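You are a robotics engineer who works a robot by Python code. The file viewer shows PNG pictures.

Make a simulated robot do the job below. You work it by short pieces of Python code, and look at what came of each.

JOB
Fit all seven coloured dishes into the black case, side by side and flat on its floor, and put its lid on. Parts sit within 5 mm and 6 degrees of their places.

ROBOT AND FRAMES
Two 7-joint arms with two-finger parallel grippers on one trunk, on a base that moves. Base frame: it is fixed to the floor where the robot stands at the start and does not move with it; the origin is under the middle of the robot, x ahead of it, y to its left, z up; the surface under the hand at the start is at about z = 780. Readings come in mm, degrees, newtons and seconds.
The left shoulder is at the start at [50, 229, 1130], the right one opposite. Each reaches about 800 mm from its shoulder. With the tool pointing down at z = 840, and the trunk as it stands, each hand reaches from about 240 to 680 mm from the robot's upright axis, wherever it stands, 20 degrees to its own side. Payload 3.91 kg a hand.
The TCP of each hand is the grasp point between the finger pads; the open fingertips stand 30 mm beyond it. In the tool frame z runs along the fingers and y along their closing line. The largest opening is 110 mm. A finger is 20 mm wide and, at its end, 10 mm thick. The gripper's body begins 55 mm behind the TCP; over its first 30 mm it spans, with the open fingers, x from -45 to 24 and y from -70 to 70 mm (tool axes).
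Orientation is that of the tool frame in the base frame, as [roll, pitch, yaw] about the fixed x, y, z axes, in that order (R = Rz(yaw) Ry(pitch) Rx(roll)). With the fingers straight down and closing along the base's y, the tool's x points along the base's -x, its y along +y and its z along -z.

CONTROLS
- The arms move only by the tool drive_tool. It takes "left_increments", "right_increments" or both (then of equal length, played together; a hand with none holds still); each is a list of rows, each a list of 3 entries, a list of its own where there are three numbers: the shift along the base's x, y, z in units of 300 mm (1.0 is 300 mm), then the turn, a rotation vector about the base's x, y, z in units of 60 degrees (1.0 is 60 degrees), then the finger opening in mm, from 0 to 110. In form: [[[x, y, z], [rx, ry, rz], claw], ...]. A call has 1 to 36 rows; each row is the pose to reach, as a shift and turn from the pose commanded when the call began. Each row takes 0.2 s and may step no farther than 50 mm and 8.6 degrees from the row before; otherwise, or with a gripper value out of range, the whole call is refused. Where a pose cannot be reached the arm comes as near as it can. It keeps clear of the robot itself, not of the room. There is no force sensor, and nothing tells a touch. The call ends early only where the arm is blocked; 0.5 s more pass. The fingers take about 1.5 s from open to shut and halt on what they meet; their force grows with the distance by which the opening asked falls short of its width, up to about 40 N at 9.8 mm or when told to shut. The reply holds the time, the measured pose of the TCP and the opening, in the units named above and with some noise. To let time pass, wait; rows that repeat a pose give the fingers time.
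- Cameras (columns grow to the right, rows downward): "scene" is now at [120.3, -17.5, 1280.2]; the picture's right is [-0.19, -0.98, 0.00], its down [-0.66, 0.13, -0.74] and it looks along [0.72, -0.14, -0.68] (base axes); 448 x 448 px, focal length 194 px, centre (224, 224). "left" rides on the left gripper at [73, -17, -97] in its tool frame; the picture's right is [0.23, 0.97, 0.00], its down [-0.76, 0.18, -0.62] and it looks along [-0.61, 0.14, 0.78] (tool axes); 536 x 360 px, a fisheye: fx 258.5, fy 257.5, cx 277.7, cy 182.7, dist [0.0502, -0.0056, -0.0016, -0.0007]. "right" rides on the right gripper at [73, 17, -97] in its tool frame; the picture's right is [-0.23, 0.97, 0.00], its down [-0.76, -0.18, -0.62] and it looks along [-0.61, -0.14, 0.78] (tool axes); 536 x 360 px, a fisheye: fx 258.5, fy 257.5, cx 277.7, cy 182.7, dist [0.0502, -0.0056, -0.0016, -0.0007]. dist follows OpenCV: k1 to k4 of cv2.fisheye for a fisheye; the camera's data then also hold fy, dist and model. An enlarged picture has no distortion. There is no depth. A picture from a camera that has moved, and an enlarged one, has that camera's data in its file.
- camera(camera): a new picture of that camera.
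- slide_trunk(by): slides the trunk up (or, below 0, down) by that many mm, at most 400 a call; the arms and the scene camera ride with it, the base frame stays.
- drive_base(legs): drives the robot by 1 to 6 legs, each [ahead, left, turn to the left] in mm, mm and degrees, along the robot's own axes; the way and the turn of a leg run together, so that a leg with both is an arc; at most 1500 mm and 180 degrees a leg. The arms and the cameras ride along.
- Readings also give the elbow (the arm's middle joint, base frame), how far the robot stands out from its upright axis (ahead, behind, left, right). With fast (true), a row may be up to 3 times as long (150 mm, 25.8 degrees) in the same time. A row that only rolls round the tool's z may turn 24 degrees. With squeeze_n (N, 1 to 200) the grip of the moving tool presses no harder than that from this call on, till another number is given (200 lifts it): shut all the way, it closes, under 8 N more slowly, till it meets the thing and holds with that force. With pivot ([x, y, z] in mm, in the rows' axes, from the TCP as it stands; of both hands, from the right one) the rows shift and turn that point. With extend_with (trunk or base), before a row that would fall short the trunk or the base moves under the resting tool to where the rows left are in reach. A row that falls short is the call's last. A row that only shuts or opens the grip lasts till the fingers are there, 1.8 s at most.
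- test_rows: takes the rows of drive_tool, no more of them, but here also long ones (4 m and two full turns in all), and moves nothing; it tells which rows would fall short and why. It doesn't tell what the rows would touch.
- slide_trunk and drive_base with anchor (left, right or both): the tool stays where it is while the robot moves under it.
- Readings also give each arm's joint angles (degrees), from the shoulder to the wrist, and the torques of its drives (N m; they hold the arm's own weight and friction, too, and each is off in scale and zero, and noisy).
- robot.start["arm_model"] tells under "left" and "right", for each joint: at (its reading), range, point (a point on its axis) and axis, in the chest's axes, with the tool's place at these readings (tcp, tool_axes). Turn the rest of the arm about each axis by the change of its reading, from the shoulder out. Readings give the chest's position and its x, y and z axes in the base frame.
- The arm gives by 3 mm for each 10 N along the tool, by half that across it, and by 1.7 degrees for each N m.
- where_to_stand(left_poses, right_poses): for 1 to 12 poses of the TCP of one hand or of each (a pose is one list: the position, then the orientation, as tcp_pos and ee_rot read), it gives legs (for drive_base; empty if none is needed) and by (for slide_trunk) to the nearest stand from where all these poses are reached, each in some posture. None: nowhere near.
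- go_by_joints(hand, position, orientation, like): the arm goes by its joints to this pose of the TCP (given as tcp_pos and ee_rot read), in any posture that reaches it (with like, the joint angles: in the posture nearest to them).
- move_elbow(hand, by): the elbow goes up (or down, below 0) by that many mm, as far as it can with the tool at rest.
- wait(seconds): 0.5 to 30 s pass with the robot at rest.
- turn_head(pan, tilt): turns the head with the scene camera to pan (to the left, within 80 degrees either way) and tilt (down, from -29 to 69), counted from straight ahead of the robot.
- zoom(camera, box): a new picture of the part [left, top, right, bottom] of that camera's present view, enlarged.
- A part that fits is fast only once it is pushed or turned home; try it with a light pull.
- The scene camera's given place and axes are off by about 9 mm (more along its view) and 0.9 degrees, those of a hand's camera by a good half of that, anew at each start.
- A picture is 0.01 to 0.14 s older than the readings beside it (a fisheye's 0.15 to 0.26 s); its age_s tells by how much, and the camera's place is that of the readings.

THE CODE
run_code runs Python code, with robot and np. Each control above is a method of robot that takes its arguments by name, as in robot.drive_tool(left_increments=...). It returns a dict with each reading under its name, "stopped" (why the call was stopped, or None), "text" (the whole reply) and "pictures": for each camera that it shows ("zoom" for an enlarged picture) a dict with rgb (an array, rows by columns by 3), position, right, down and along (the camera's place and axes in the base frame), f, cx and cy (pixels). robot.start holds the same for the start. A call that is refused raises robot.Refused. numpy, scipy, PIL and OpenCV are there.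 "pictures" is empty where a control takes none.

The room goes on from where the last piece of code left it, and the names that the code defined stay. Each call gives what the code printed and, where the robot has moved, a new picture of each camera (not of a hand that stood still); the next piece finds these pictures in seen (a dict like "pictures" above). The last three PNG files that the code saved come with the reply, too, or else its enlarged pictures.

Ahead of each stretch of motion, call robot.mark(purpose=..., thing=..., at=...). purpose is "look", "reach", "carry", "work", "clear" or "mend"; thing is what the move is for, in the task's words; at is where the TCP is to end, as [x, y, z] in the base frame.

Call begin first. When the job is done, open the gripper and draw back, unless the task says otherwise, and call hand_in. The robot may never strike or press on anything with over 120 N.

Request:
begin()

```text
The code runs in /workdir/runs/start0.
clock: 0.0
left_tcp_pos: [459.2, 110.1, 1104.0]
left_ee_rot: [180.0, 0.2, 180.0]
left_gripper_width: 110.1
left_joint angles: [101.6, 28.3, -76.0, 90.8, -78.9, 109.0, -114.3]
left_joint torques: [9.32, -0.2, 7.51, -0.42, 0.05, -0.15, -0.15]
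left_elbow: [323.0, 357.8, 1193.8]
right_tcp_pos: [367.7, -194.6, 1098.7]
right_ee_rot: [180.0, 0.0, -180.0]
right_gripper_width: 110.4
right_joint angles: [94.3, 47.8, -63.3, 116.1, -73.0, 115.2, -107.2]
right_joint torques: [9.95, -0.22, 5.17, -1.13, -0.01, -0.02, 0.01]
right_elbow: [268.2, -446.9, 1155.9]
trunk travel left (down, up): [-350.0, 153.0]
robot x, y, heading: [-1.1, 0.6, -0.1]
stands out: [505.0, 295.0, 426.0, 515.0]
chest position: [-0.6, -0.9, 1128.7]
chest axes: [[1.0, 0.0, 0.0], [0.0, 1.0, 0.0], [0.0, 0.0, 1.0]]
head pan, tilt: [-10.9, 42.5]
at 0 s; pictures: scene, right, left
```

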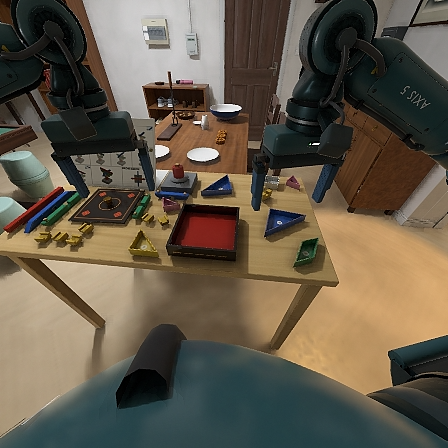

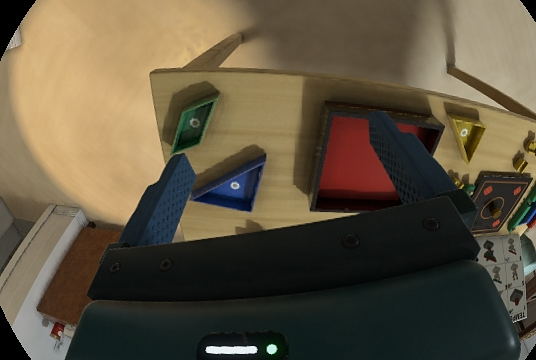

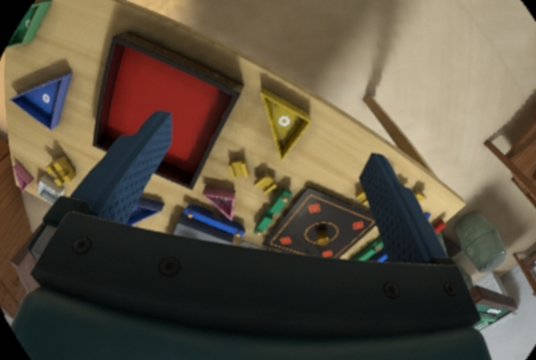

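```python
from PIL import Image
import os
print(os.getcwd())
print(robot.start.keys())
def save(img,name):
    Image.fromarray(np.asarray(img).astype(np.uint8)).save(name)
r=robot.zoom(camera="scene",box=[0,130,170,300]); z1=r['pictures']['zoom']; print(z1['rgb'].shape, {k:v for k,v in z1.items() if k!='rgb'})
r=robot.zoom(camera="scene",box=[120,150,250,280]); z2=r['pictures']['zoom']
r=robot.zoom(camera="scene",box=[220,150,350,280]); z3=r['pictures']['zoom']
print(robot.start['arm_model'])
```

```text
/workdir/runs/start0
dict_keys(['stopped', 'text', 'clock', 'left_tcp_pos', 'left_ee_rot', 'left_gripper_width', 'left_joint angles', 'left_joint torques', 'left_elbow', 'right_tcp_pos', 'right_ee_rot', 'right_gripper_width', 'right_joint angles', 'right_joint torques', 'right_elbow', 'trunk travel left (down, up)', 'robot x, y, heading', 'stands out', 'chest position', 'chest axes', 'head pan, tilt', 'pictures', 'arm_model'])
(448, 448, 3) {'position': array([ 120.3,  -17.5, 1280.2]), 'right': array([-0.1889, -0.982 ,  0.    ]), 'down': array([-0.6638,  0.1277, -0.7369]), 'along': array([ 0.7236, -0.1392, -0.676 ]), 'f': 511.3, 'cx': 590.3, 'cy': 247.7, 'age_s': 0.024}
{'left': {'at': [101.61, 28.3, -76.02, 90.85, -78.94, 109.03, -114.34], 'range': [[-66.0, 170.0], [-23.0, 147.0], [-147.0, 147.0], [2.0, 144.0], [-164.0, 164.0], [-115.0, 115.0], [-172.0, 172.0]], 'point': [[50.0, 164.6, 0.0], [50.0, 229.0, 0.0], [130.2, 273.1, 16.5], [325.4, 358.9, 61.5], [380.1, 285.4, 96.5], [459.5, 109.7, 163.1], [459.6, 109.7, 108.1]], 'axis': [[0.0, -1.0, 0.0], [-0.2013, 0.0, 0.9795], [-0.8625, -0.474, -0.1773], [0.3075, -0.2126, -0.9275], [-0.3891, 0.8614, -0.3265], [0.9112, 0.412, 0.0008], [-0.001, 0.0002, 1.0]], 'slides': [False, False, False, False, False, False, False], 'tcp':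 [459.7, 109.6, -26.9], 'tool_axes': [[-1.0, 0.0001, -0.001], [0.0001, 1.0, -0.0002], [0.001, -0.0002, -1.0]]}, 'right': {'at': [94.35, 47.81, -63.28, 116.11, -72.96, 115.16, -107.17], 'range': [[-66.0, 170.0], [-23.0, 147.0], [-147.0, 147.0], [2.0, 144.0], [-164.0, 164.0], [-115.0, 115.0], [-172.0, 172.0]], 'point': [[50.0, -164.6, 0.0], [50.0, -229.0, 0.0], [112.3, -297.9, 4.7], [270.1, -446.7, 25.8], [313.3, -371.7, 71.9], [367.8, -195.3, 158.6], [367.8, -195.3, 103.6]], 'axis': [[0.0, -1.0, 0.0], [0.0758, 0.0, -0.9971], [0.6697, -0.7409, 0.0509], [-0.3999, -0.302, 0.8654], [0.2673, 0.8647, 0.4253], [-0.9554, 0.2953, 0.0001], [0.0, 0.0001, -1.0]], 'slides': [False, False, False, False, False, False, False], 'tcp': [367.8, -195.3, -31.4], 'tool_axes': [[-1.0, 0.0001, 0.0], [0.0001, 1.0, 0.0001], [0.0, 0.0001, -1.0]]}}
at 0 s; pictures: 002_zoom.png, 003_zoom.png, 004_zoom.png
```

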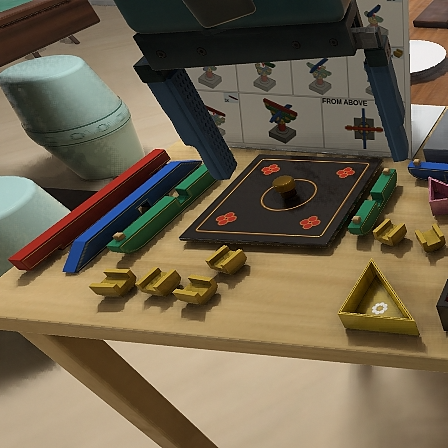

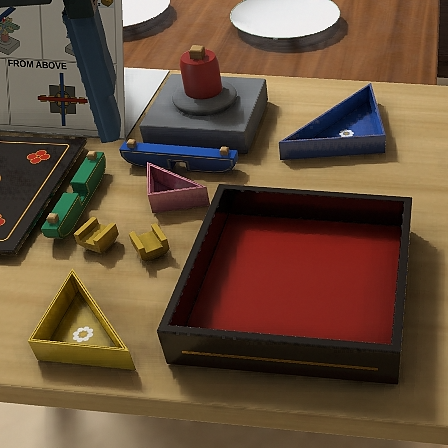

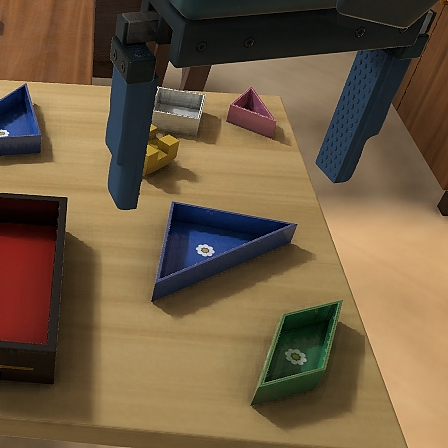

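```python
Z={}
def zm(name,cam,box):
    r=robot.zoom(camera=cam,box=box); Z[name]=r['pictures']['zoom']; return Z[name]
zm('case','scene',[160,190,245,275])
zm('far_r','scene',[240,160,315,235])
zm('near_r','scene',[255,197,330,272])
```

```text
at 0 s; pictures: 005_zoom.png, 006_zoom.png, 007_zoom.png
```

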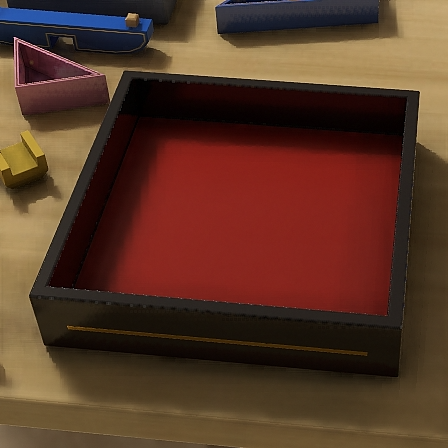

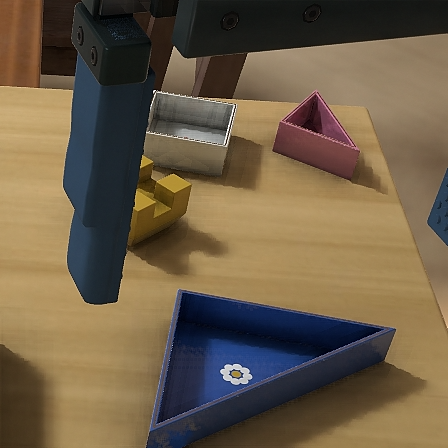

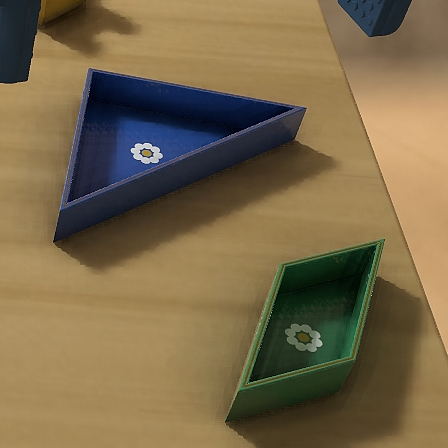

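```python
zm('far_m','scene',[165,155,240,230])
zm('near_l','scene',[115,190,190,265])
zm('lid','scene',[68,165,148,245])
```

```text
at 0 s; pictures: 008_zoom.png, 009_zoom.png, 010_zoom.png
```

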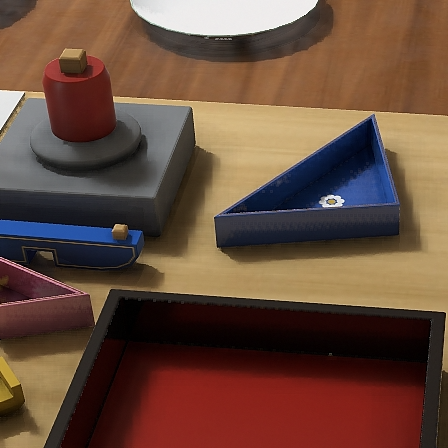

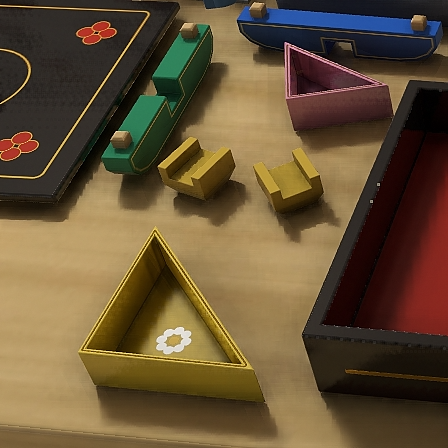

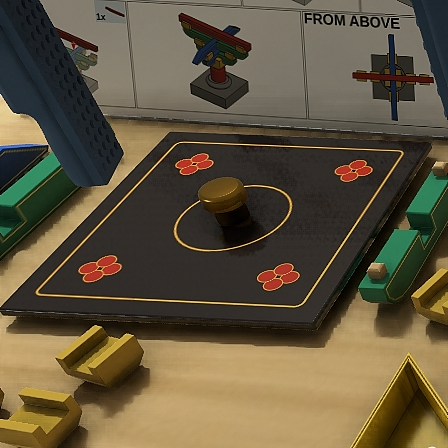

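```python
zm('R_case','right',[295,85,455,235])
zm('R_near','right',[155,75,295,225])
zm('L_case','left',[80,20,260,200])
for k in ['R_case','R_near','L_case']:
    print(k,Z[k]['rgb'].shape,{a:b for a,b in Z[k].items() if a!='rgb'})
print({k:{a:b for a,b in v.items() if a!='rgb'} for k,v in robot.start['pictures'].items()})
```

```text
R_case (536, 536, 3) {'position': array([ 295.7, -177.1, 1197.1]), 'right': array([0.2271, 0.9738, 0.0011]), 'down': array([ 0.7616, -0.1783,  0.623 ]), 'along': array([ 0.6069, -0.1407, -0.7823]), 'f': 696.2, 'cx': -46.9, 'cy': 346.0, 'age_s': 0.231}
R_near (536, 536, 3) {'position': array([ 295.7, -177.1, 1197.1]), 'right': array([0.2271, 0.9738, 0.0011]), 'down': array([ 0.7616, -0.1783,  0.623 ]), 'along': array([ 0.6069, -0.1407, -0.7823]), 'f': 824.5, 'cx': 460.2, 'cy': 389.7, 'age_s': 0.231}
L_case (536, 536, 3) {'position': array([ 387.2,   91.9, 1200.5]), 'right': array([-0.2257,  0.9742, -0.001 ]), 'down': array([0.7604, 0.1768, 0.6249]), 'along': array([ 0.609 ,  0.1403, -0.7807]), 'f': 525.7, 'cx': 571.8, 'cy': 482.7, 'age_s': 0.171}
{'scene': {'position': array([ 120.3,  -17.5, 1280.2]), 'right': array([-0.1889, -0.982 ,  0.    ]), 'down': array([-0.6638,  0.1277, -0.7369]), 'along': array([ 0.7236, -0.1392, -0.676 ]), 'f': 194.0, 'cx': 224.0, 'cy': 224.0, 'age_s': 0.024}, 'right': {'position': array([ 295.7, -177.1, 1197.1]), 'right': array([0.2271, 0.9738, 0.0011]), 'down': array([ 0.7616, -0.1783,  0.623 ]), 'along': array([ 0.6069, -0.1407, -0.7823]), 'f': 258.5, 'cx': 277.7, 'cy': 182.7, 'fy': 257.5, 'dist': array([ 0.0502, -0.0056, -0.0016, -0.0007]), 'model': 'fisheye', 'age_s': 0.231}, 'left': {'position': array([ 387.2,   91.9, 1200.5]), 'right': array([-0.2257,  0.9742, -0.001 ]), 'down': array([0.7604, 0.1768, 0.6249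]), 'along': array([ 0.609 ,  0.1403, -0.7807]), 'f': 258.5, 'cx': 277.7, 'cy': 182.7, 'fy': 257.5, 'dist': array([ 0.0502, -0.0056, -0.0016, -0.0007]), 'model': 'fisheye', 'age_s': 0.171}}
at 0 s; pictures: 011_zoom.png, 012_zoom.png, 013_zoom.png
```

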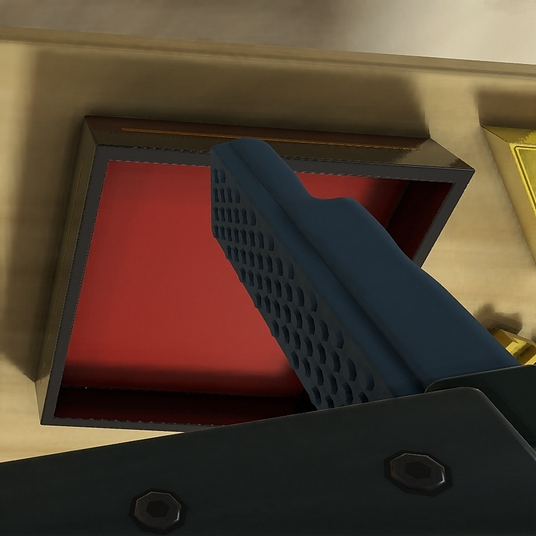

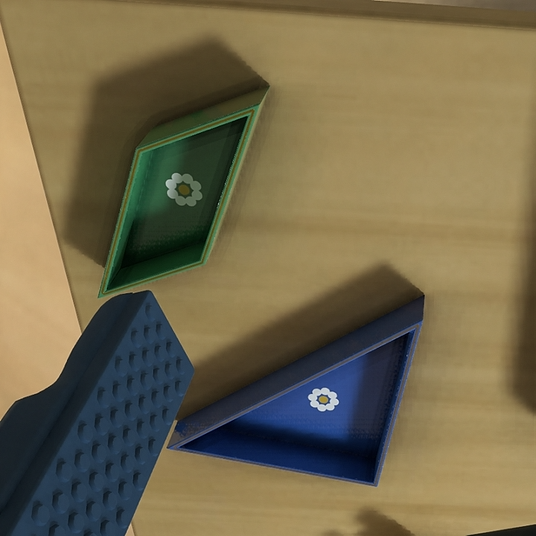

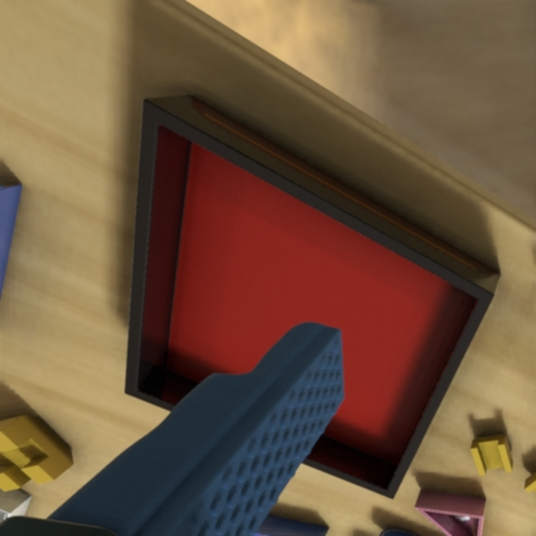

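```python
import cv2
from scipy.spatial.transform import Rotation as Rot
from scipy.optimize import least_squares
np.set_printoptions(precision=1,suppress=True,linewidth=160)
def ray(p,u,v):
    if 'dist' in p:
        K=np.array([[p['f'],0,p['cx']],[0,p['fy'],p['cy']],[0,0,1.]])
        x,y=cv2.fisheye.undistortPoints(np.array([[[u,v]]],float),K,np.array(p['dist'],float))[0,0]
    else:
        x,y=(u-p['cx'])/p['f'],(v-p['cy'])/p['f']
    d=x*np.array(p['right'])+y*np.array(p['down'])+np.array(p['along'])
    return np.array(p['position'],float),d/np.linalg.norm(d)
def onz(p,u,v,z):
    o,d=ray(p,u,v); return o+d*(z-o[2])/d[2]
def tri(obs):
    A=np.zeros((3,3));b=np.zeros(3);rs=[]
    for p,u,v in obs:
        o,d=ray(p,u,v);M=np.eye(3)-np.outer(d,d);A+=M;b+=M@o;rs.append((o,M))
    x=np.linalg.solve(A,b)
    return x,np.array([np.linalg.norm(M@(x-o)) for o,M in rs])
print('case top near-right',tri([(Z['case'],403,327),(Z['R_case'],98,145),(Z['L_case'],144,100)]))
print('case top near-left',tri([(Z['case'],30,295),(Z['R_case'],475,170),(Z['L_case'],493,294)]))
print('case top far-right',tri([(Z['case'],419,91),(Z['R_case'],41,424),(Z['L_case'],125,392)]))
print('case top far-left',tri([(Z['case'],123,71),(Z['L_case'],393,498)]))
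print('case bot near-right',tri([(Z['case'],398,376),(Z['R_case'],85,116),(Z['L_case'],190,95)]))
print('case bot near-left',tri([(Z['case'],45,346),(Z['R_case'],431,139),(Z['L_case'],499,274)]))
print('blue', tri([(Z['near_r'],90,69),(Z['R_near'],378,486)]),tri([(Z['near_r'],307,108),(Z['R_near'],167,447)]),tri([(Z['near_r'],60,210),(Z['R_near'],422,322)]),tri([(Z['near_r'],54,241),(Z['R_near'],424,295)]))
print('green', tri([(Z['near_r'],385,239),(Z['R_near'],98,297)]),tri([(Z['near_r'],281,264),(Z['R_near'],206,264)]),tri([(Z['near_r'],240,389),(Z['R_near'],258,105)]),tri([(Z['near_r'],355,361),(Z['R_near'],135,149)]),tri([(Z['near_r'],226,421),(Z['R_near'],269,85)]))
```

```text
case top near-right (array([ 456.8, -128.5,  847.2]), array([10.1,  7.7,  3. ]))
case top near-left (array([520.8,  71. , 841.6]), array([10.3,  6.7,  4.1]))
case top far-right (array([ 651.8, -187.8,  850.4]), array([11.3,  8.6,  3.1]))
case top far-left (array([681.6,  16.2, 880.2]), array([3., 3.]))
case bot near-right (array([ 456.8, -128.3,  803.7]), array([10.8,  8.1,  3.2]))
case bot near-left (array([521.1,  70.8, 796.9]), array([10.5,  6.5,  4.4]))
blue (array([ 681.5, -318.5,  799.1]), array([7.8, 7.8])) (array([ 585.4, -416.1,  832.9]), array([8.2, 8.2])) (array([ 555.4, -252.8,  802.7]), array([8.4, 8.4])) (array([ 550. , -250.6,  782.7]), array([8.6, 8.6]))
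green (array([ 478. , -402.6,  834.6]), array([7.8, 7.8])) (array([ 479.5, -346.9,  822.9]), array([7.9, 7.9])) (array([ 409.2, -290.2,  820.5]), array([8.3, 8.3])) (array([ 413.9, -352.8,  823.1]), array([8.2, 8.2])) (array([ 409. , -289.7,  794.4]), array([8.4, 8.4]))
at 0 s; pictures: none, as the robot has not moved
```

```python
zm('S_Rfing','scene',[240,155,340,255])
zm('S_Lfing','scene',[62,140,162,240])
zm('L_mid','left',[190,70,350,230])
```

```text
at 0 s; pictures: 014_zoom.png, 015_zoom.png, 016_zoom.png
```

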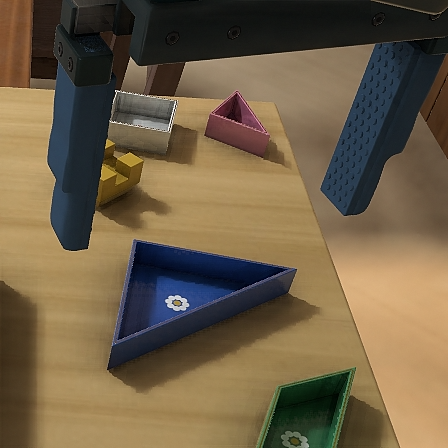

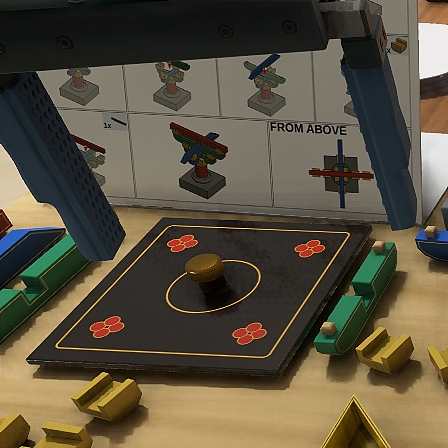

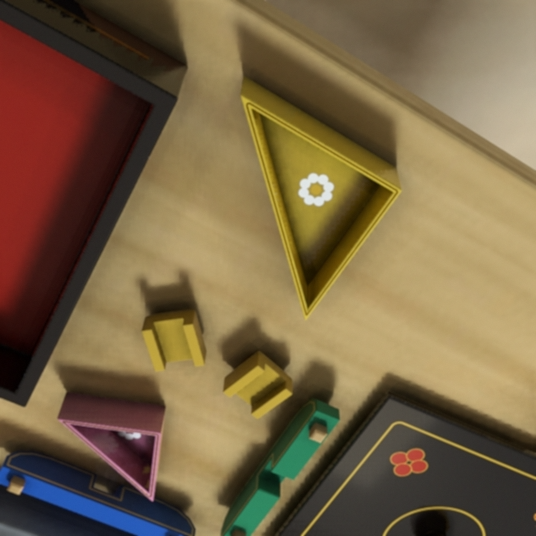

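```python
zm('L_lid','left',[250,150,400,300])
zm('L_right','left',[0,40,150,210])
zm('R_left','right',[420,90,536,240])
```

```text
at 0 s; pictures: 017_zoom.png, 018_zoom.png, 019_zoom.png
```

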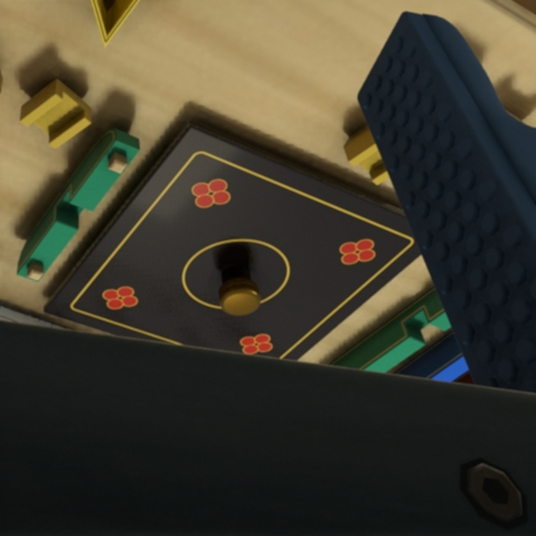

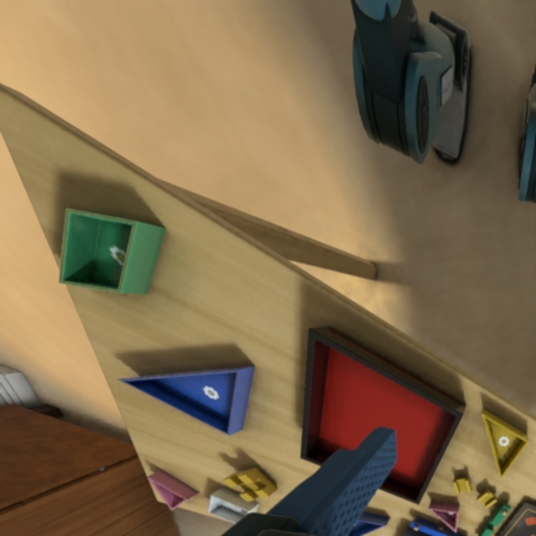

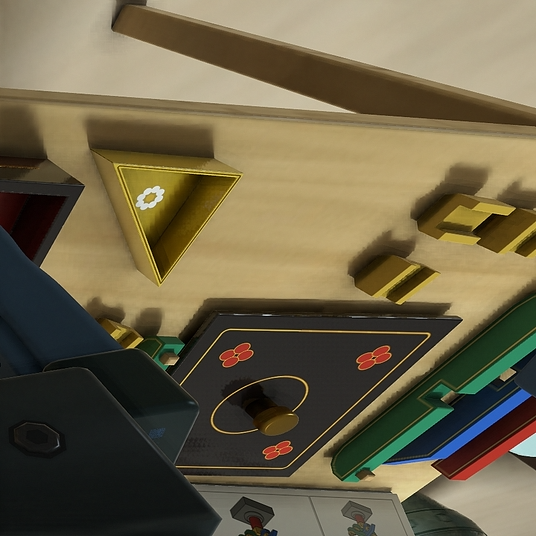

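```python
zm('R_f1','right',[110,140,220,250])
zm('R_f2','right',[355,100,465,210])
zm('S_f1','scene',[232,160,287,215])
```

```text
at 0 s; pictures: 020_zoom.png, 021_zoom.png, 022_zoom.png
```

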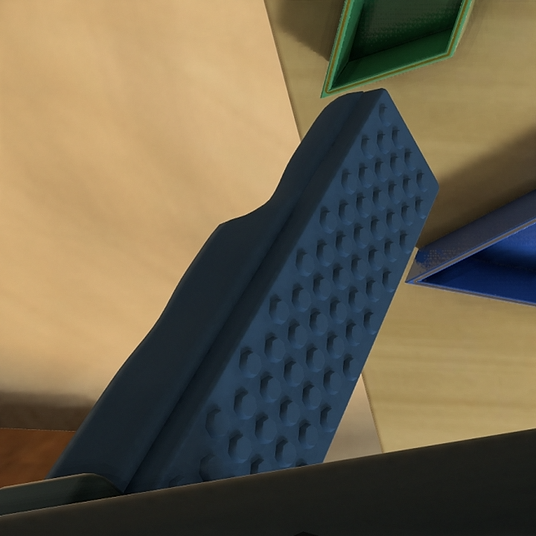

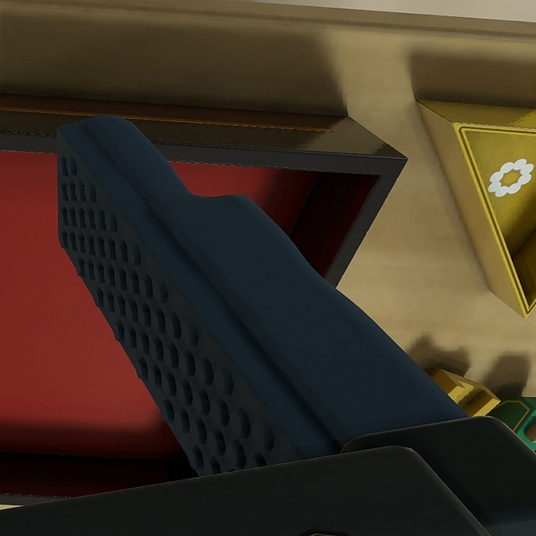

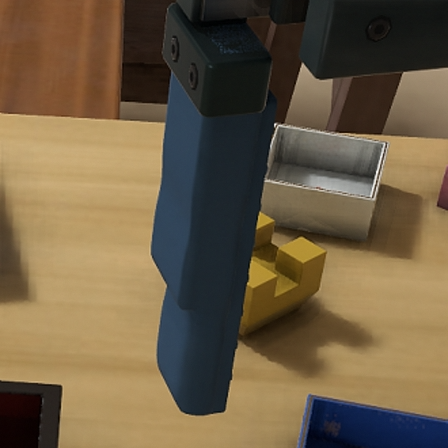

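```python
zm('S_f2','scene',[295,155,350,210])
zm('S_f3','scene',[48,150,103,205])
zm('S_f4','scene',[120,143,175,198])
```

```text
at 0 s; pictures: 023_zoom.png, 024_zoom.png, 025_zoom.png
```

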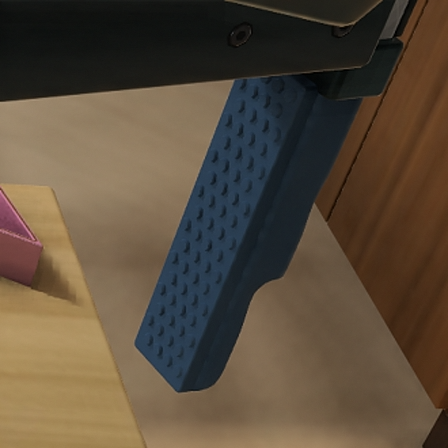

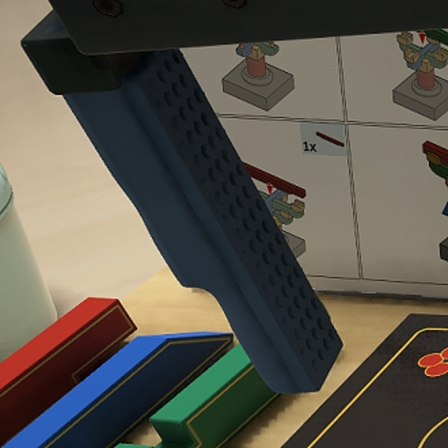

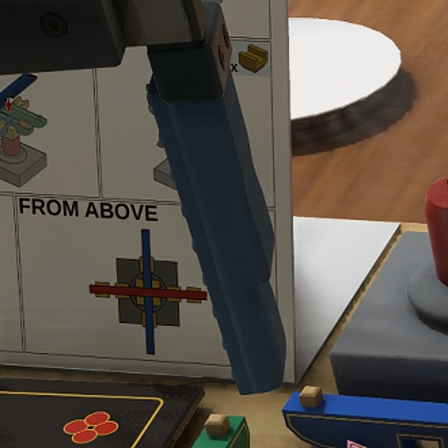

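```python
S0=robot.start
def toolR(rpy): return Rot.from_euler('xyz',rpy,degrees=True).as_matrix()
def camR(p): 
    M=np.stack([p['right'],p['down'],p['along']],1).astype(float)
    u,s,vt=np.linalg.svd(M); return u@vt
CAM={}
for k in Z:
    CAM[k]='right' if k.startswith('R_') else 'left' if k.startswith('L_') else 'scene'
def corr(p,off):
    R=camR(p); return np.array(p['position'],float)+R@off[:3], R@Rot.from_rotvec(np.radians(off[3:])).as_matrix()
def proj(p,off,X):
    o,R=corr(p,off); q=(np.atleast_2d(X)-o)@R
    if 'dist' in p:
        r=np.hypot(q[:,0],q[:,1]); th=np.arctan2(r,q[:,2]); k=p['dist']
        td=th*(1+k[0]*th**2+k[1]*th**4+k[2]*th**6+k[3]*th**8)
        return np.stack([p['cx']+p['f']*td*q[:,0]/r,p['cy']+p['fy']*td*q[:,1]/r],1)
    return np.stack([p['cx']+p['f']*q[:,0]/q[:,2],p['cy']+p['f']*q[:,1]/q[:,2]],1)
# observations: name -> list (img,u,v)
OB={
'cNR':[('case',403,327),('R_case',98,145),('L_case',144,100),('L_right',309,329)],
'cNL':[('case',30,295),('R_case',475,170),('L_case',493,294),('R_left',85,185),('L_mid',177,99),('R_f2',408,158)],
'cFR':[('case',419,91),('R_case',41,424),('L_case',125,392),('far_m',446,313)],
'cFL':[('case',123,71),('L_case',393,498),('L_mid',25,405),('far_m',112,290),('near_l',412,81)],
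'iNR':[('case',388,315),('R_case',106,160),('L_case',160,125)],
'iNL':[('case',50,287),('R_case',452,183),('L_case',476,297)],
'iFR':[('case',407,97),('R_case',54,417),('L_case',139,387)],
'iFL':[('case',131,78),('L_case',389,485)],
'bNR':[('case',398,376),('R_case',85,116),('L_case',190,95)],
'bNL':[('case',45,346),('R_case',431,139),('L_case',499,274),('L_mid',187,68),('near_l',319,390)],
'b1R':[('near_r',90,69),('R_near',378,486),('L_right',229,435),('far_r',178,290)],
'b1A':[('near_r',307,108),('R_near',167,447),('L_right',119,380),('far_r',397,328)],
'b1B':[('near_r',60,210),('R_near',422,322),('L_right',237,368)],
'b1Bb':[('near_r',54,241),('R_near',424,295),('L_right',254,365)],
'b1f':[('near_r',146,153),('R_near',324,399),('L_right',211,392),('far_r',236,373)],
'g1':[('near_r',385,239),('R_near',98,297),('L_right',59,283)],
'g2':[('near_r',281,264),('R_near',206,264),('L_right',119,292)],
'g3':[('near_r',240,389),('R_near',258,105),('L_right',137,222)],
'g4':[('near_r',355,361),('R_near',135,149),('L_right',66,209)],
'g3b':[('near_r',226,421),('R_near',269,85),('L_right',165,228)],
'gf':[('near_r',303,337),('R_near',184,189)],
'yF':[('near_l',156,228),('L_mid',307,317),('R_left',160,286)],
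'yL':[('near_l',79,352),('L_mid',401,190),('R_left',243,174)],
'yR':[('near_l',255,369),('L_mid',241,96),('R_left',114,164)],
'yLb':[('near_l',95,386),('L_mid',394,166),('R_left',213,158)],
'yRb':[('near_l',265,402),('L_mid',245,79),('R_left',91,149)],
'yf':[('near_l',174,340),('L_mid',316,189),('R_left',150,197)],
'lFL':[('lid',194,163),('L_lid',256,345),('R_left',277,450)],
'lFR':[('lid',353,170),('L_lid',120,298)],
'lNL':[('lid',100,268),('L_lid',357,252),('R_left',374,357)],
'lNR':[('lid',278,277),('L_lid',211,193),('R_left',237,355),('L_mid',409,462)],
'p1F':[('near_l',285,42),('L_mid',153,501)],
'p1L':[('near_l',287,96),('L_mid',160,433)],
'p1R':[('near_l',388,85),('L_mid',58,419)],
}
FO=[('R_f1','right',(10,-55.2,30),385,89),('R_f1','right',(-10,-55.2,30),439,187),('R_f2','right',(10,55.2,30),57,130),('R_f2','right',(-10,55.2,30),60,243),
('S_f2','right',(10,-55.2,30),180,392),('S_f2','right',(-10,-55.2,30),135,345),('S_f1','right',(10,55.2,30),226,410),
('S_f3','left',(10,55,30),319,391),('S_f3','left',(-10,55,30),343,345),('S_f4','left',(10,-55,30),238,393),
('L_case','left',(10,-55,30),340,329),('L_case','left',(-10,-55,30),345,396),('L_lid','left',(10,55,30),404,12),('L_lid','left',(-10,55,30),358,93)]
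names=list(OB)
X0=np.array([tri([(Z[i],u,v) for i,u,v in OB[n]])[0] for n in names])
ci={'scene':0,'right':1,'left':2}
def res(x):
    offs=x[:18].reshape(3,6); P=dict(zip(names,x[18:].reshape(-1,3))); r=[]
    for n in names:
        for i,u,v in OB[n]: r+=list((proj(Z[i],offs[ci[CAM[i]]],P[n])[0]-[u,v])/1.0)
    for i,h,q,u,v in FO:
        X=np.array(S0[h+'_tcp_pos'])+toolR(S0[h+'_ee_rot'])@np.array(q)
        r+=list((proj(Z[i],offs[ci[CAM[i]]],X)[0]-[u,v])/4)
    r+=list(offs[0]/[6,6,9,.6,.6,.6])+list(offs[1]/[3.5,3.5,5,.35,.35,.35])+list(offs[2]/[3.5,3.5,5,.35,.35,.35])
    for grp in (['cNR','cNL','cFR','cFL','iNR','iNL','iFR','iFL'],['bNR','bNL','b1Bb','g3b','yLb','yRb'],['b1R','b1A','b1B','g1','g2','g3','g4','yF','yL','yR','p1F','p1L','p1R'],['lFL','lFR','lNL','lNR'],['b1f','gf','yf']):
        z=np.array([P[n][2] for n in grp]); r+=list((z-z.mean())/0.5)
    return np.array(r)
sol=least_squares(res,np.r_[np.zeros(18),X0.ravel()],loss='soft_l1')
offs=sol.x[:18].reshape(3,6);P=dict(zip(names,sol.x[18:].reshape(-1,3)))
np.set_printoptions(precision=2)
print(offs, sol.cost)
for n in names: print(n,P[n],[np.round(proj(Z[i],offs[ci[CAM[i]]],P[n])[0]-[u,v],1).tolist() for i,u,v in OB[n]])
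for i,h,q,u,v in FO:
    X=np.array(S0[h+'_tcp_pos'])+toolR(S0[h+'_ee_rot'])@np.array(q); print(i,q,proj(Z[i],offs[ci[CAM[i]]],X)[0]-[u,v])
d=lambda a,b:round(float(np.linalg.norm(P[a]-P[b])),1)
print('case',d('cNR','cNL'),d('cNR','cFR'),d('cFL','cNL'),d('cFL','cFR'),'inner',d('iNR','iNL'),d('iNR','iFR'),d('iFL','iNL'),d('iFL','iFR'))
print('b1',d('b1R','b1A'),d('b1R','b1B'),d('b1A','b1B'),'g',d('g1','g2'),d('g2','g3'),d('g3','g4'),d('g4','g1'),'y',d('yF','yL'),d('yL','yR'),d('yR','yF'),'p',d('p1F','p1L'),d('p1L','p1R'),d('p1R','p1F'))
```

```text
[[ 7.83  1.63 -9.55 -0.71  0.56  0.25]
 [ 1.04 -0.55 -2.56  0.19 -0.35  0.38]
 [ 3.58 -2.07  6.42 -0.34  0.24  0.18]] 49.46923938266611
cNR [ 461.31 -133.55  826.52] [[-1.5, 0.3], [-0.5, 0.9], [0.0, -0.2], [-0.3, -0.5]]
cNL [526.23  73.41 826.63] [[-0.1, 0.9], [0.2, 0.0], [0.6, 0.6], [-0.1, 0.5], [-0.1, -0.9], [-0.2, 0.5]]
cFR [ 667.62 -198.66  826.58] [[0.5, 0.4], [-0.2, -0.2], [0.1, 0.3], [-0.4, -0.3]]
cFL [732.91   8.23 826.51] [[2.0, 0.4], [-0.2, -0.0], [-0.2, 0.2], [-0.2, 0.0], [-1.5, -0.1]]
iNR [ 471.91 -128.28  826.09] [[0.1, -0.1], [2.8, 1.0], [-0.6, -0.7]]
iNL [531.06  61.89 826.62] [[0.1, -0.2], [-0.3, -0.9], [0.3, 0.6]]
iFR [ 662.55 -187.92  826.51] [[-0.2, 0.7], [0.1, -0.5], [-0.7, 2.4]]
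iFL [720.86   4.44 826.59] [[0.0, 2.6], [-0.3, 2.5]]
bNR [ 461.38 -133.61  780.08] [[0.0, 0.0], [-0.1, -0.2], [-0.0, 0.2]]
bNL [526.94  73.58 780.03] [[0.0, -1.6], [0.1, 0.3], [1.4, 0.2], [0.3, -0.7], [0.9, 0.3]]
b1R [ 660.87 -321.27  807.21] [[-1.0, -0.3], [-0.5, -0.7], [0.7, 0.0], [0.6, -0.3]]
b1A [ 596.83 -442.68  806.99] [[-0.3, -0.3], [-0.3, 0.8], [-1.6, -1.3], [-0.7, 0.7]]
b1B [ 541.29 -257.74  807.26] [[1.1, -0.6], [0.1, -1.3], [2.8, 1.5]]
b1Bb [ 541.1  -257.61  780.21] [[0.2, 0.6], [-0.1, 0.1], [0.7, 0.9]]
b1f [ 599.24 -339.99  784.38] [[0.4, -0.3], [0.3, 0.1], [0.2, 0.5], [0.0, 0.7]]
g1 [ 483.75 -428.84  807.06] [[-0.2, -0.2], [0.0, 0.2], [-0.0, -0.9]]
g2 [ 477.79 -361.96  807.37] [[-0.2, -0.3], [-1.3, -0.6], [2.3, 0.3]]
g3 [ 404.65 -301.32  807.25] [[0.0, 0.4], [-0.1, 0.4], [0.3, -0.2]]
g4 [ 410.46 -368.05  806.99] [[0.6, -1.8], [0.6, -0.4], [0.2, -0.7]]
g3b [ 404.19 -300.78  780.17] [[0.1, 0.6], [-0.1, 0.3], [0.2, 0.1]]
gf [ 443.92 -364.38  784.32] [[0.3, -0.0], [0.3, 0.0]]
yF [644.73 163.6  807.16] [[-0.6, 0.1], [-1.0, 0.5], [-0.1, -1.0]]
yL [555.23 193.18 807.13] [[0.1, 0.1], [-0.3, 0.3], [0.3, -0.3]]
yR [525.53 102.2  807.2 ] [[-1.2, -0.1], [-0.4, -0.0], [-0.6, -0.3]]
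yLb [553.99 192.42 779.98] [[1.9, -0.4], [0.8, 0.2], [0.4, -0.5]]
yRb [525.75 102.95 779.84] [[-0.9, -1.1], [-0.4, -0.9], [0.0, 0.1]]
yf [574.93 152.73 784.3 ] [[0.2, 0.4], [-0.2, 0.1], [0.5, 0.3]]
lFL [916.25 357.19 793.66] [[0.1, -0.3], [0.1, -0.4], [0.1, 0.3]]
lFR [881.88 233.15 793.69] [[0.3, -0.2], [0.4, -0.1]]
lNL [791.25 389.88 793.71] [[-0.1, 0.1], [0.2, -0.4], [-0.1, 0.6]]
lNR [757.36 266.02 793.7 ] [[0.1, -0.5], [0.2, -0.1], [-0.2, -0.4], [0.2, -0.0]]
p1F [822.44  94.12 807.13] [[-0.1, -0.4], [-0.0, -0.3]]
p1L [756.67  91.01 807.23] [[-0.0, 1.5], [-0.2, 0.9]]
p1R [758.06  24.78 807.11] [[-0.2, -0.4], [-0.1, -0.3]]
R_f1 (10, -55.2, 30) [-1.96 -1.58]
R_f1 (-10, -55.2, 30) [1.46 3.89]
R_f2 (10, 55.2, 30) [ 1.53 -3.27]
R_f2 (-10, 55.2, 30) [0.04 0.95]
S_f2 (10, -55.2, 30) [0.51 1.14]
S_f2 (-10, -55.2, 30) [-0.46 -2.46]
S_f1 (10, 55.2, 30) [3.16 2.72]
S_f3 (10, 55, 30) [-0.36 -0.36]
S_f3 (-10, 55, 30) [ 1.31 -3.46]
S_f4 (10, -55, 30) [-3.12  1.76]
L_case (10, -55, 30) [ 4.13 -1.88]
L_case (-10, -55, 30) [2.08 3.39]
L_lid (10, 55, 30) [-1.36 -4.77]
L_lid (-10, 55, 30) [-4.14  3.65]
case 216.9 216.3 216.7 217.0 inner 199.2 199.7 198.3 201.0
b1 137.3 135.4 193.1 g 67.1 95.0 67.0 95.2 y 94.3 95.7 134.1 p 65.8 66.3 94.6
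at 0 s; pictures: none, as the robot has not moved
```

```python
zm('L_body','left',[0,0,120,100])
zm('R_body','right',[416,0,536,100])
zm('S_wide','scene',[0,130,448,448])
OFF={'scene':offs[0],'right':offs[1],'left':offs[2]}
def cp(p,off):
    o,R=corr(p,off); q=dict(p); q.update(position=o,right=R[:,0],down=R[:,1],along=R[:,2]); return q
def C(k): return cp(Z[k],OFF[CAM.get(k) or ('right' if k.startswith('R_') else 'left' if k.startswith('L_') else 'scene')])
print('white',[onz(C('far_r'),u,v,807.1) for u,v in [(153,91),(238,99),(227,143)]])
print('pink2',[onz(C('far_r'),u,v,807.1) for u,v in [(316,91),(276,123),(360,150)]])
print('blue2',[onz(C('far_m'),u,v,807.1) for u,v in [(374,115),(215,215),(400,205)]])
sc=cp(S0['pictures']['scene'],OFF['scene'])
print('table',[onz(sc,u,v,780) for u,v in [(339,282),(200,269),(20,252),(301,177),(200,172)]])
```

```text
white [array([ 912.1 , -396.68,  807.1 ]), array([ 886.37, -460.22,  807.1 ]), array([ 824.97, -424.69,  807.1 ])]
pink2 [array([ 886.17, -528.69,  807.1 ]), array([ 845.33, -474.64,  807.1 ]), array([ 795.75, -521.02,  807.1 ])]
blue2 [array([ 957.64, -215.32,  807.1 ]), array([836.  , -69.35, 807.1 ]), array([ 822.57, -205.81,  807.1 ])]
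table [array([ 332.3, -409.7,  780. ]), array([455.19, -20.59, 780.  ]), array([636.42, 551.16, 780.  ]), array([ 905.31, -590.08,  780.  ]), array([1057.38,  -87.25,  780.  ])]
at 0 s; pictures: 026_zoom.png, 027_zoom.png, 028_zoom.png
```

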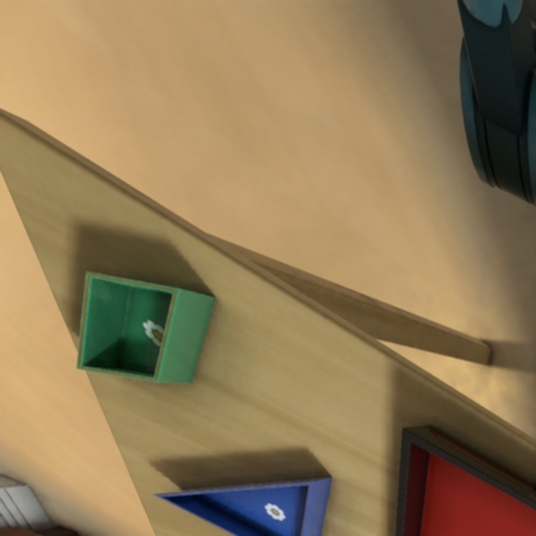

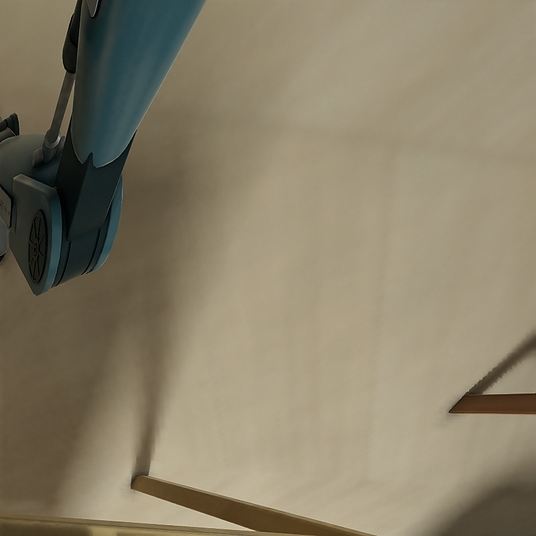

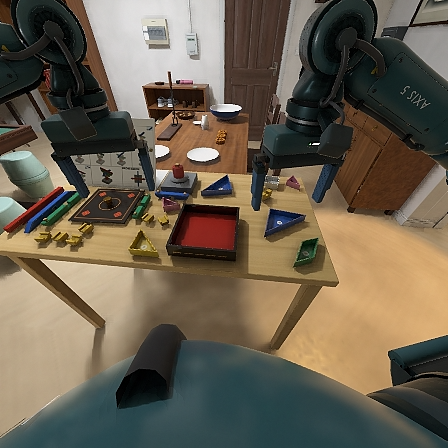

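```python
for nm,cam,box in [('R_b2','right',[380,0,480,60]),('R_b3','right',[430,0,536,20]),('L_b2','left',[0,0,160,40])]:
    try:
        p=zm(nm,cam,box); print(nm,p['f'],p['cx'],p['cy'],p['rgb'].shape)
    except Exception as e: print(e)
for k in ['L_body','R_body','L_right']: print(k,Z[k]['f'],Z[k]['cx'],Z[k]['cy'])
for nm,kw in [('white,pink2,case',dict(right_poses=[[868,-428,816,180,0,180],[842,-508,816,180,0,180],[597,-62,822,180,0,180]])),
              ('white',dict(right_poses=[[868,-428,816,180,0,180]])),
              ('blue2',dict(right_poses=[[872,-163,816,180,0,180],[597,-62,822,180,0,180]])),
              ('lid',dict(left_poses=[[836,311,830,180,0,180],[779,70,816,180,0,180],[597,-62,860,180,0,180]]))]:
    r=robot.where_to_stand(**kw); print(nm,r['text'])
```

```text
R_b2 723.4 -322.3 850.8 (536, 536, 3)
R_b3 386.2 -292.5 828.1 (536, 536, 3)
L_b2 333.1 714.2 714.2 (536, 536, 3)
L_body 302.5 648.6 648.6
R_body 300.7 -109.0 644.6
L_right 232.1 497.6 497.6
white,pink2,case legs: [[225.0, -75.0, 0.0], [0.0, 0.0, 15.0]]
by: -100.0
white legs: [[225.0, -75.0, 0.0], [0.0, 0.0, 60.0]]
by: -100.0
blue2 legs: [[225.0, 0.0, 0.0], [0.0, 0.0, 30.0]]
by: -100.0
lid legs: [[300.0, 75.0, 0.0]]
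by: -100.0
at 0 s; pictures: scene, 029_zoom.png, 030_zoom.png, 031_zoom.png
```

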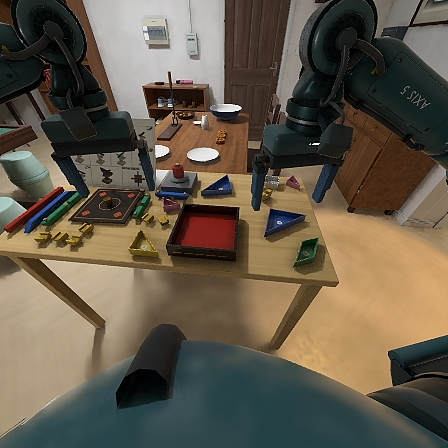

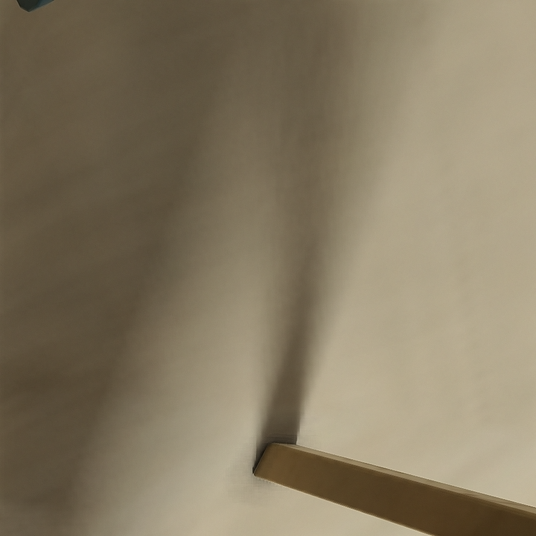

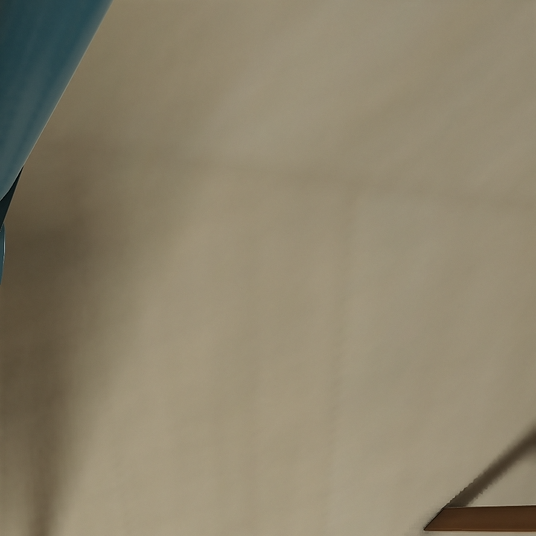

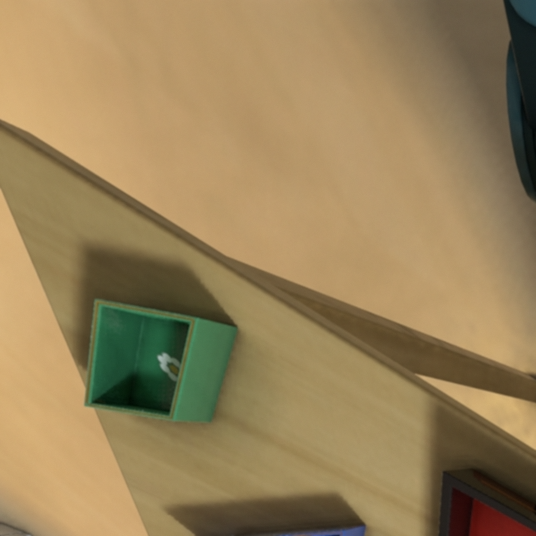

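```python
def ony(p,u,v,y):
    o,d=ray(p,u,v); return o+d*(y-o[1])/d[1]
for y in (90,110,130):
    print(y,[ony(C('R_body'),u,v,y) for u,v in [(60,280),(110,255),(135,135),(205,0),(145,0)]])
    print(-y,[ony(C('L_right'),u,v,-y) for u,v in [(400,150),(422,160),(360,70),(380,10)]])
print('toe',onz(C('L_right'),450,163,10))
print('legs',onz(sc,102,327,0),onz(sc,274,348,0),onz(C('R_body'),135,485,0),onz(C('L_right'),377,272,0))
AM=S0['arm_model']
def fk(h,q):
    m=AM[h]; T=np.eye(4); pts=[]
    for i in range(7):
        a=np.array(m['axis'][i],float);a/=np.linalg.norm(a);p=np.array(m['point'][i],float)
        pts.append(T[:3,:3]@p+T[:3,3])
        R=Rot.from_rotvec(a*np.radians(q[i]-m['at'][i])).as_matrix()
        M=np.eye(4);M[:3,:3]=R;M[:3,3]=p-R@p;T=T@M
    return T[:3,:3]@np.array(m['tcp'])+T[:3,3],T[:3,:3]@np.array(m['tool_axes']).T,pts
def Rz(a): return Rot.from_euler('z',a,degrees=True).as_matrix()
RD=np.diag([-1.,1,-1])
def ik(h,pos,R,q0,w=0.002):
    rg=np.array(AM[h]['range']);
    def f(q):
        p,Rr,_=fk(h,q); return np.r_[p-pos,np.degrees(Rot.from_matrix(Rr@R.T).as_rotvec())*3,w*(q-q0)]
    s=least_squares(f,np.clip(q0,rg[:,0]+2.1,rg[:,1]-2.1),bounds=(rg[:,0]+2,rg[:,1]-2))
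    return s.x,np.linalg.norm(s.fun[:6])
for h in ('right','left'):
    sg=-1 if h=='right' else 1
    for pos in ([600,sg*340,816],[444,sg*364,816],[597,sg*62,822],[597,-sg*62,822],[400,sg*100,822],[350,-sg*100,822]):
        q,e=ik(h,np.array(pos)-[0,0,1129],RD,np.array(AM[h]['at'])); print(h,pos,np.round(q),round(e,1))
```

```text
90 [array([213.82,  90.  , 545.69]), array([223.51,  90.  , 672.78]), array([155.9 ,  90.  , 689.14]), array([129.38,  90.  , 755.28]), array([ 87.95,  90.  , 675.05])]
-90 [array([237.03, -90.  , 582.32]), array([206.21, -90.  , 450.19]), array([227.97, -90.  , 713.81]), array([162.83, -90.  , 644.84])]
110 [array([207.78, 110.  , 496.52]), array([218.21, 110.  , 633.18]), array([145.51, 110.  , 650.77]), array([116.99, 110.  , 721.89]), array([ 72.44, 110.  , 635.62])]
-110 [array([ 220.71, -110.  ,  516.5 ]), array([ 186.57, -110.  ,  370.15]), array([ 210.67, -110.  ,  662.13]), array([ 138.53, -110.  ,  585.75])]
130 [array([201.75, 130.  , 447.35]), array([212.9 , 130.  , 593.58]), array([135.11, 130.  , 612.4 ]), array([104.6, 130. , 688.5]), array([ 56.93, 130.  , 596.18])]
-130 [array([ 204.39, -130.  ,  450.68]), array([ 166.94, -130.  ,  290.12]), array([ 193.38, -130.  ,  610.46]), array([ 114.23, -130.  ,  526.65])]
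toe [  84.47 -117.38   10.  ]
legs [687.35 622.94   0.  ] [ 371.01 -374.91    0.  ] [713.8  622.19   0.  ] [ 383.31 -358.05    0.  ]
right [600, -340, 816] [  74.   34.  -83.   48.  -99.   80. -167.] 0.0
right [444, -364, 816] [  67.   65.  -82.   97. -101.   78. -148.] 0.0
right [597, -62, 822] [  77.    4.  -87.   42. -100.   82. -142.] 0.0
right [597, 62, 822] [  78.  -21.  -90.   13.  -97.   77. -145.] 13.6
right [400, -100, 822] [  68.   33.  -86.  108. -110.   88. -106.] 0.0
right [350, 100, 822] [  70.   -2.  -91.   90. -110.   89.  -88.] 0.0
left [600, 340, 816] [  77.   34.  -88.   48.  -94.   78. -167.] 0.0
left [444, 364, 816] [  75.   66.  -93.   97.  -98.   74. -147.] 0.0
left [597, 62, 822] [  78.    4.  -91.   42.  -96.   80. -141.] 0.0
left [597, -62, 822] [  78.  -21.  -90.   13.  -97.   77. -145.] 13.5
left [400, 100, 822] [  74.   34.  -93.  108. -107.   83. -104.] 0.0
left [350, -100, 822] [  74.   -2.  -95.   90. -106.   85.  -87.] 0.0
at 0 s; pictures: none, as the robot has not moved
```

```python
zm('R_g','right',[160,80,240,160])
zm('R_b','right',[185,140,275,230])
zm('R_c','right',[300,140,380,220])
for i in range(4):
    r=robot.camera(camera='right'); p=r['pictures']['right']; print(p['position'],np.round(p['along'],4).tolist(),r.get('right_tcp_pos'),r.get('right_ee_rot'))
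for k in ['R_g','R_b','R_c']: save(Z[k]['rgb'],k+'.png')
```

```text
[ 295.7 -177.1 1197.1] [0.6069, -0.1407, -0.7823] None None
[ 295.7 -177.1 1197.1] [0.6069, -0.1407, -0.7823] None None
[ 295.7 -177.1 1197.1] [0.6069, -0.1407, -0.7823] None None
[ 295.7 -177.1 1197.1] [0.6069, -0.1407, -0.7823] None None
at 0 s; pictures: R_g.png, R_b.png, R_c.png
```

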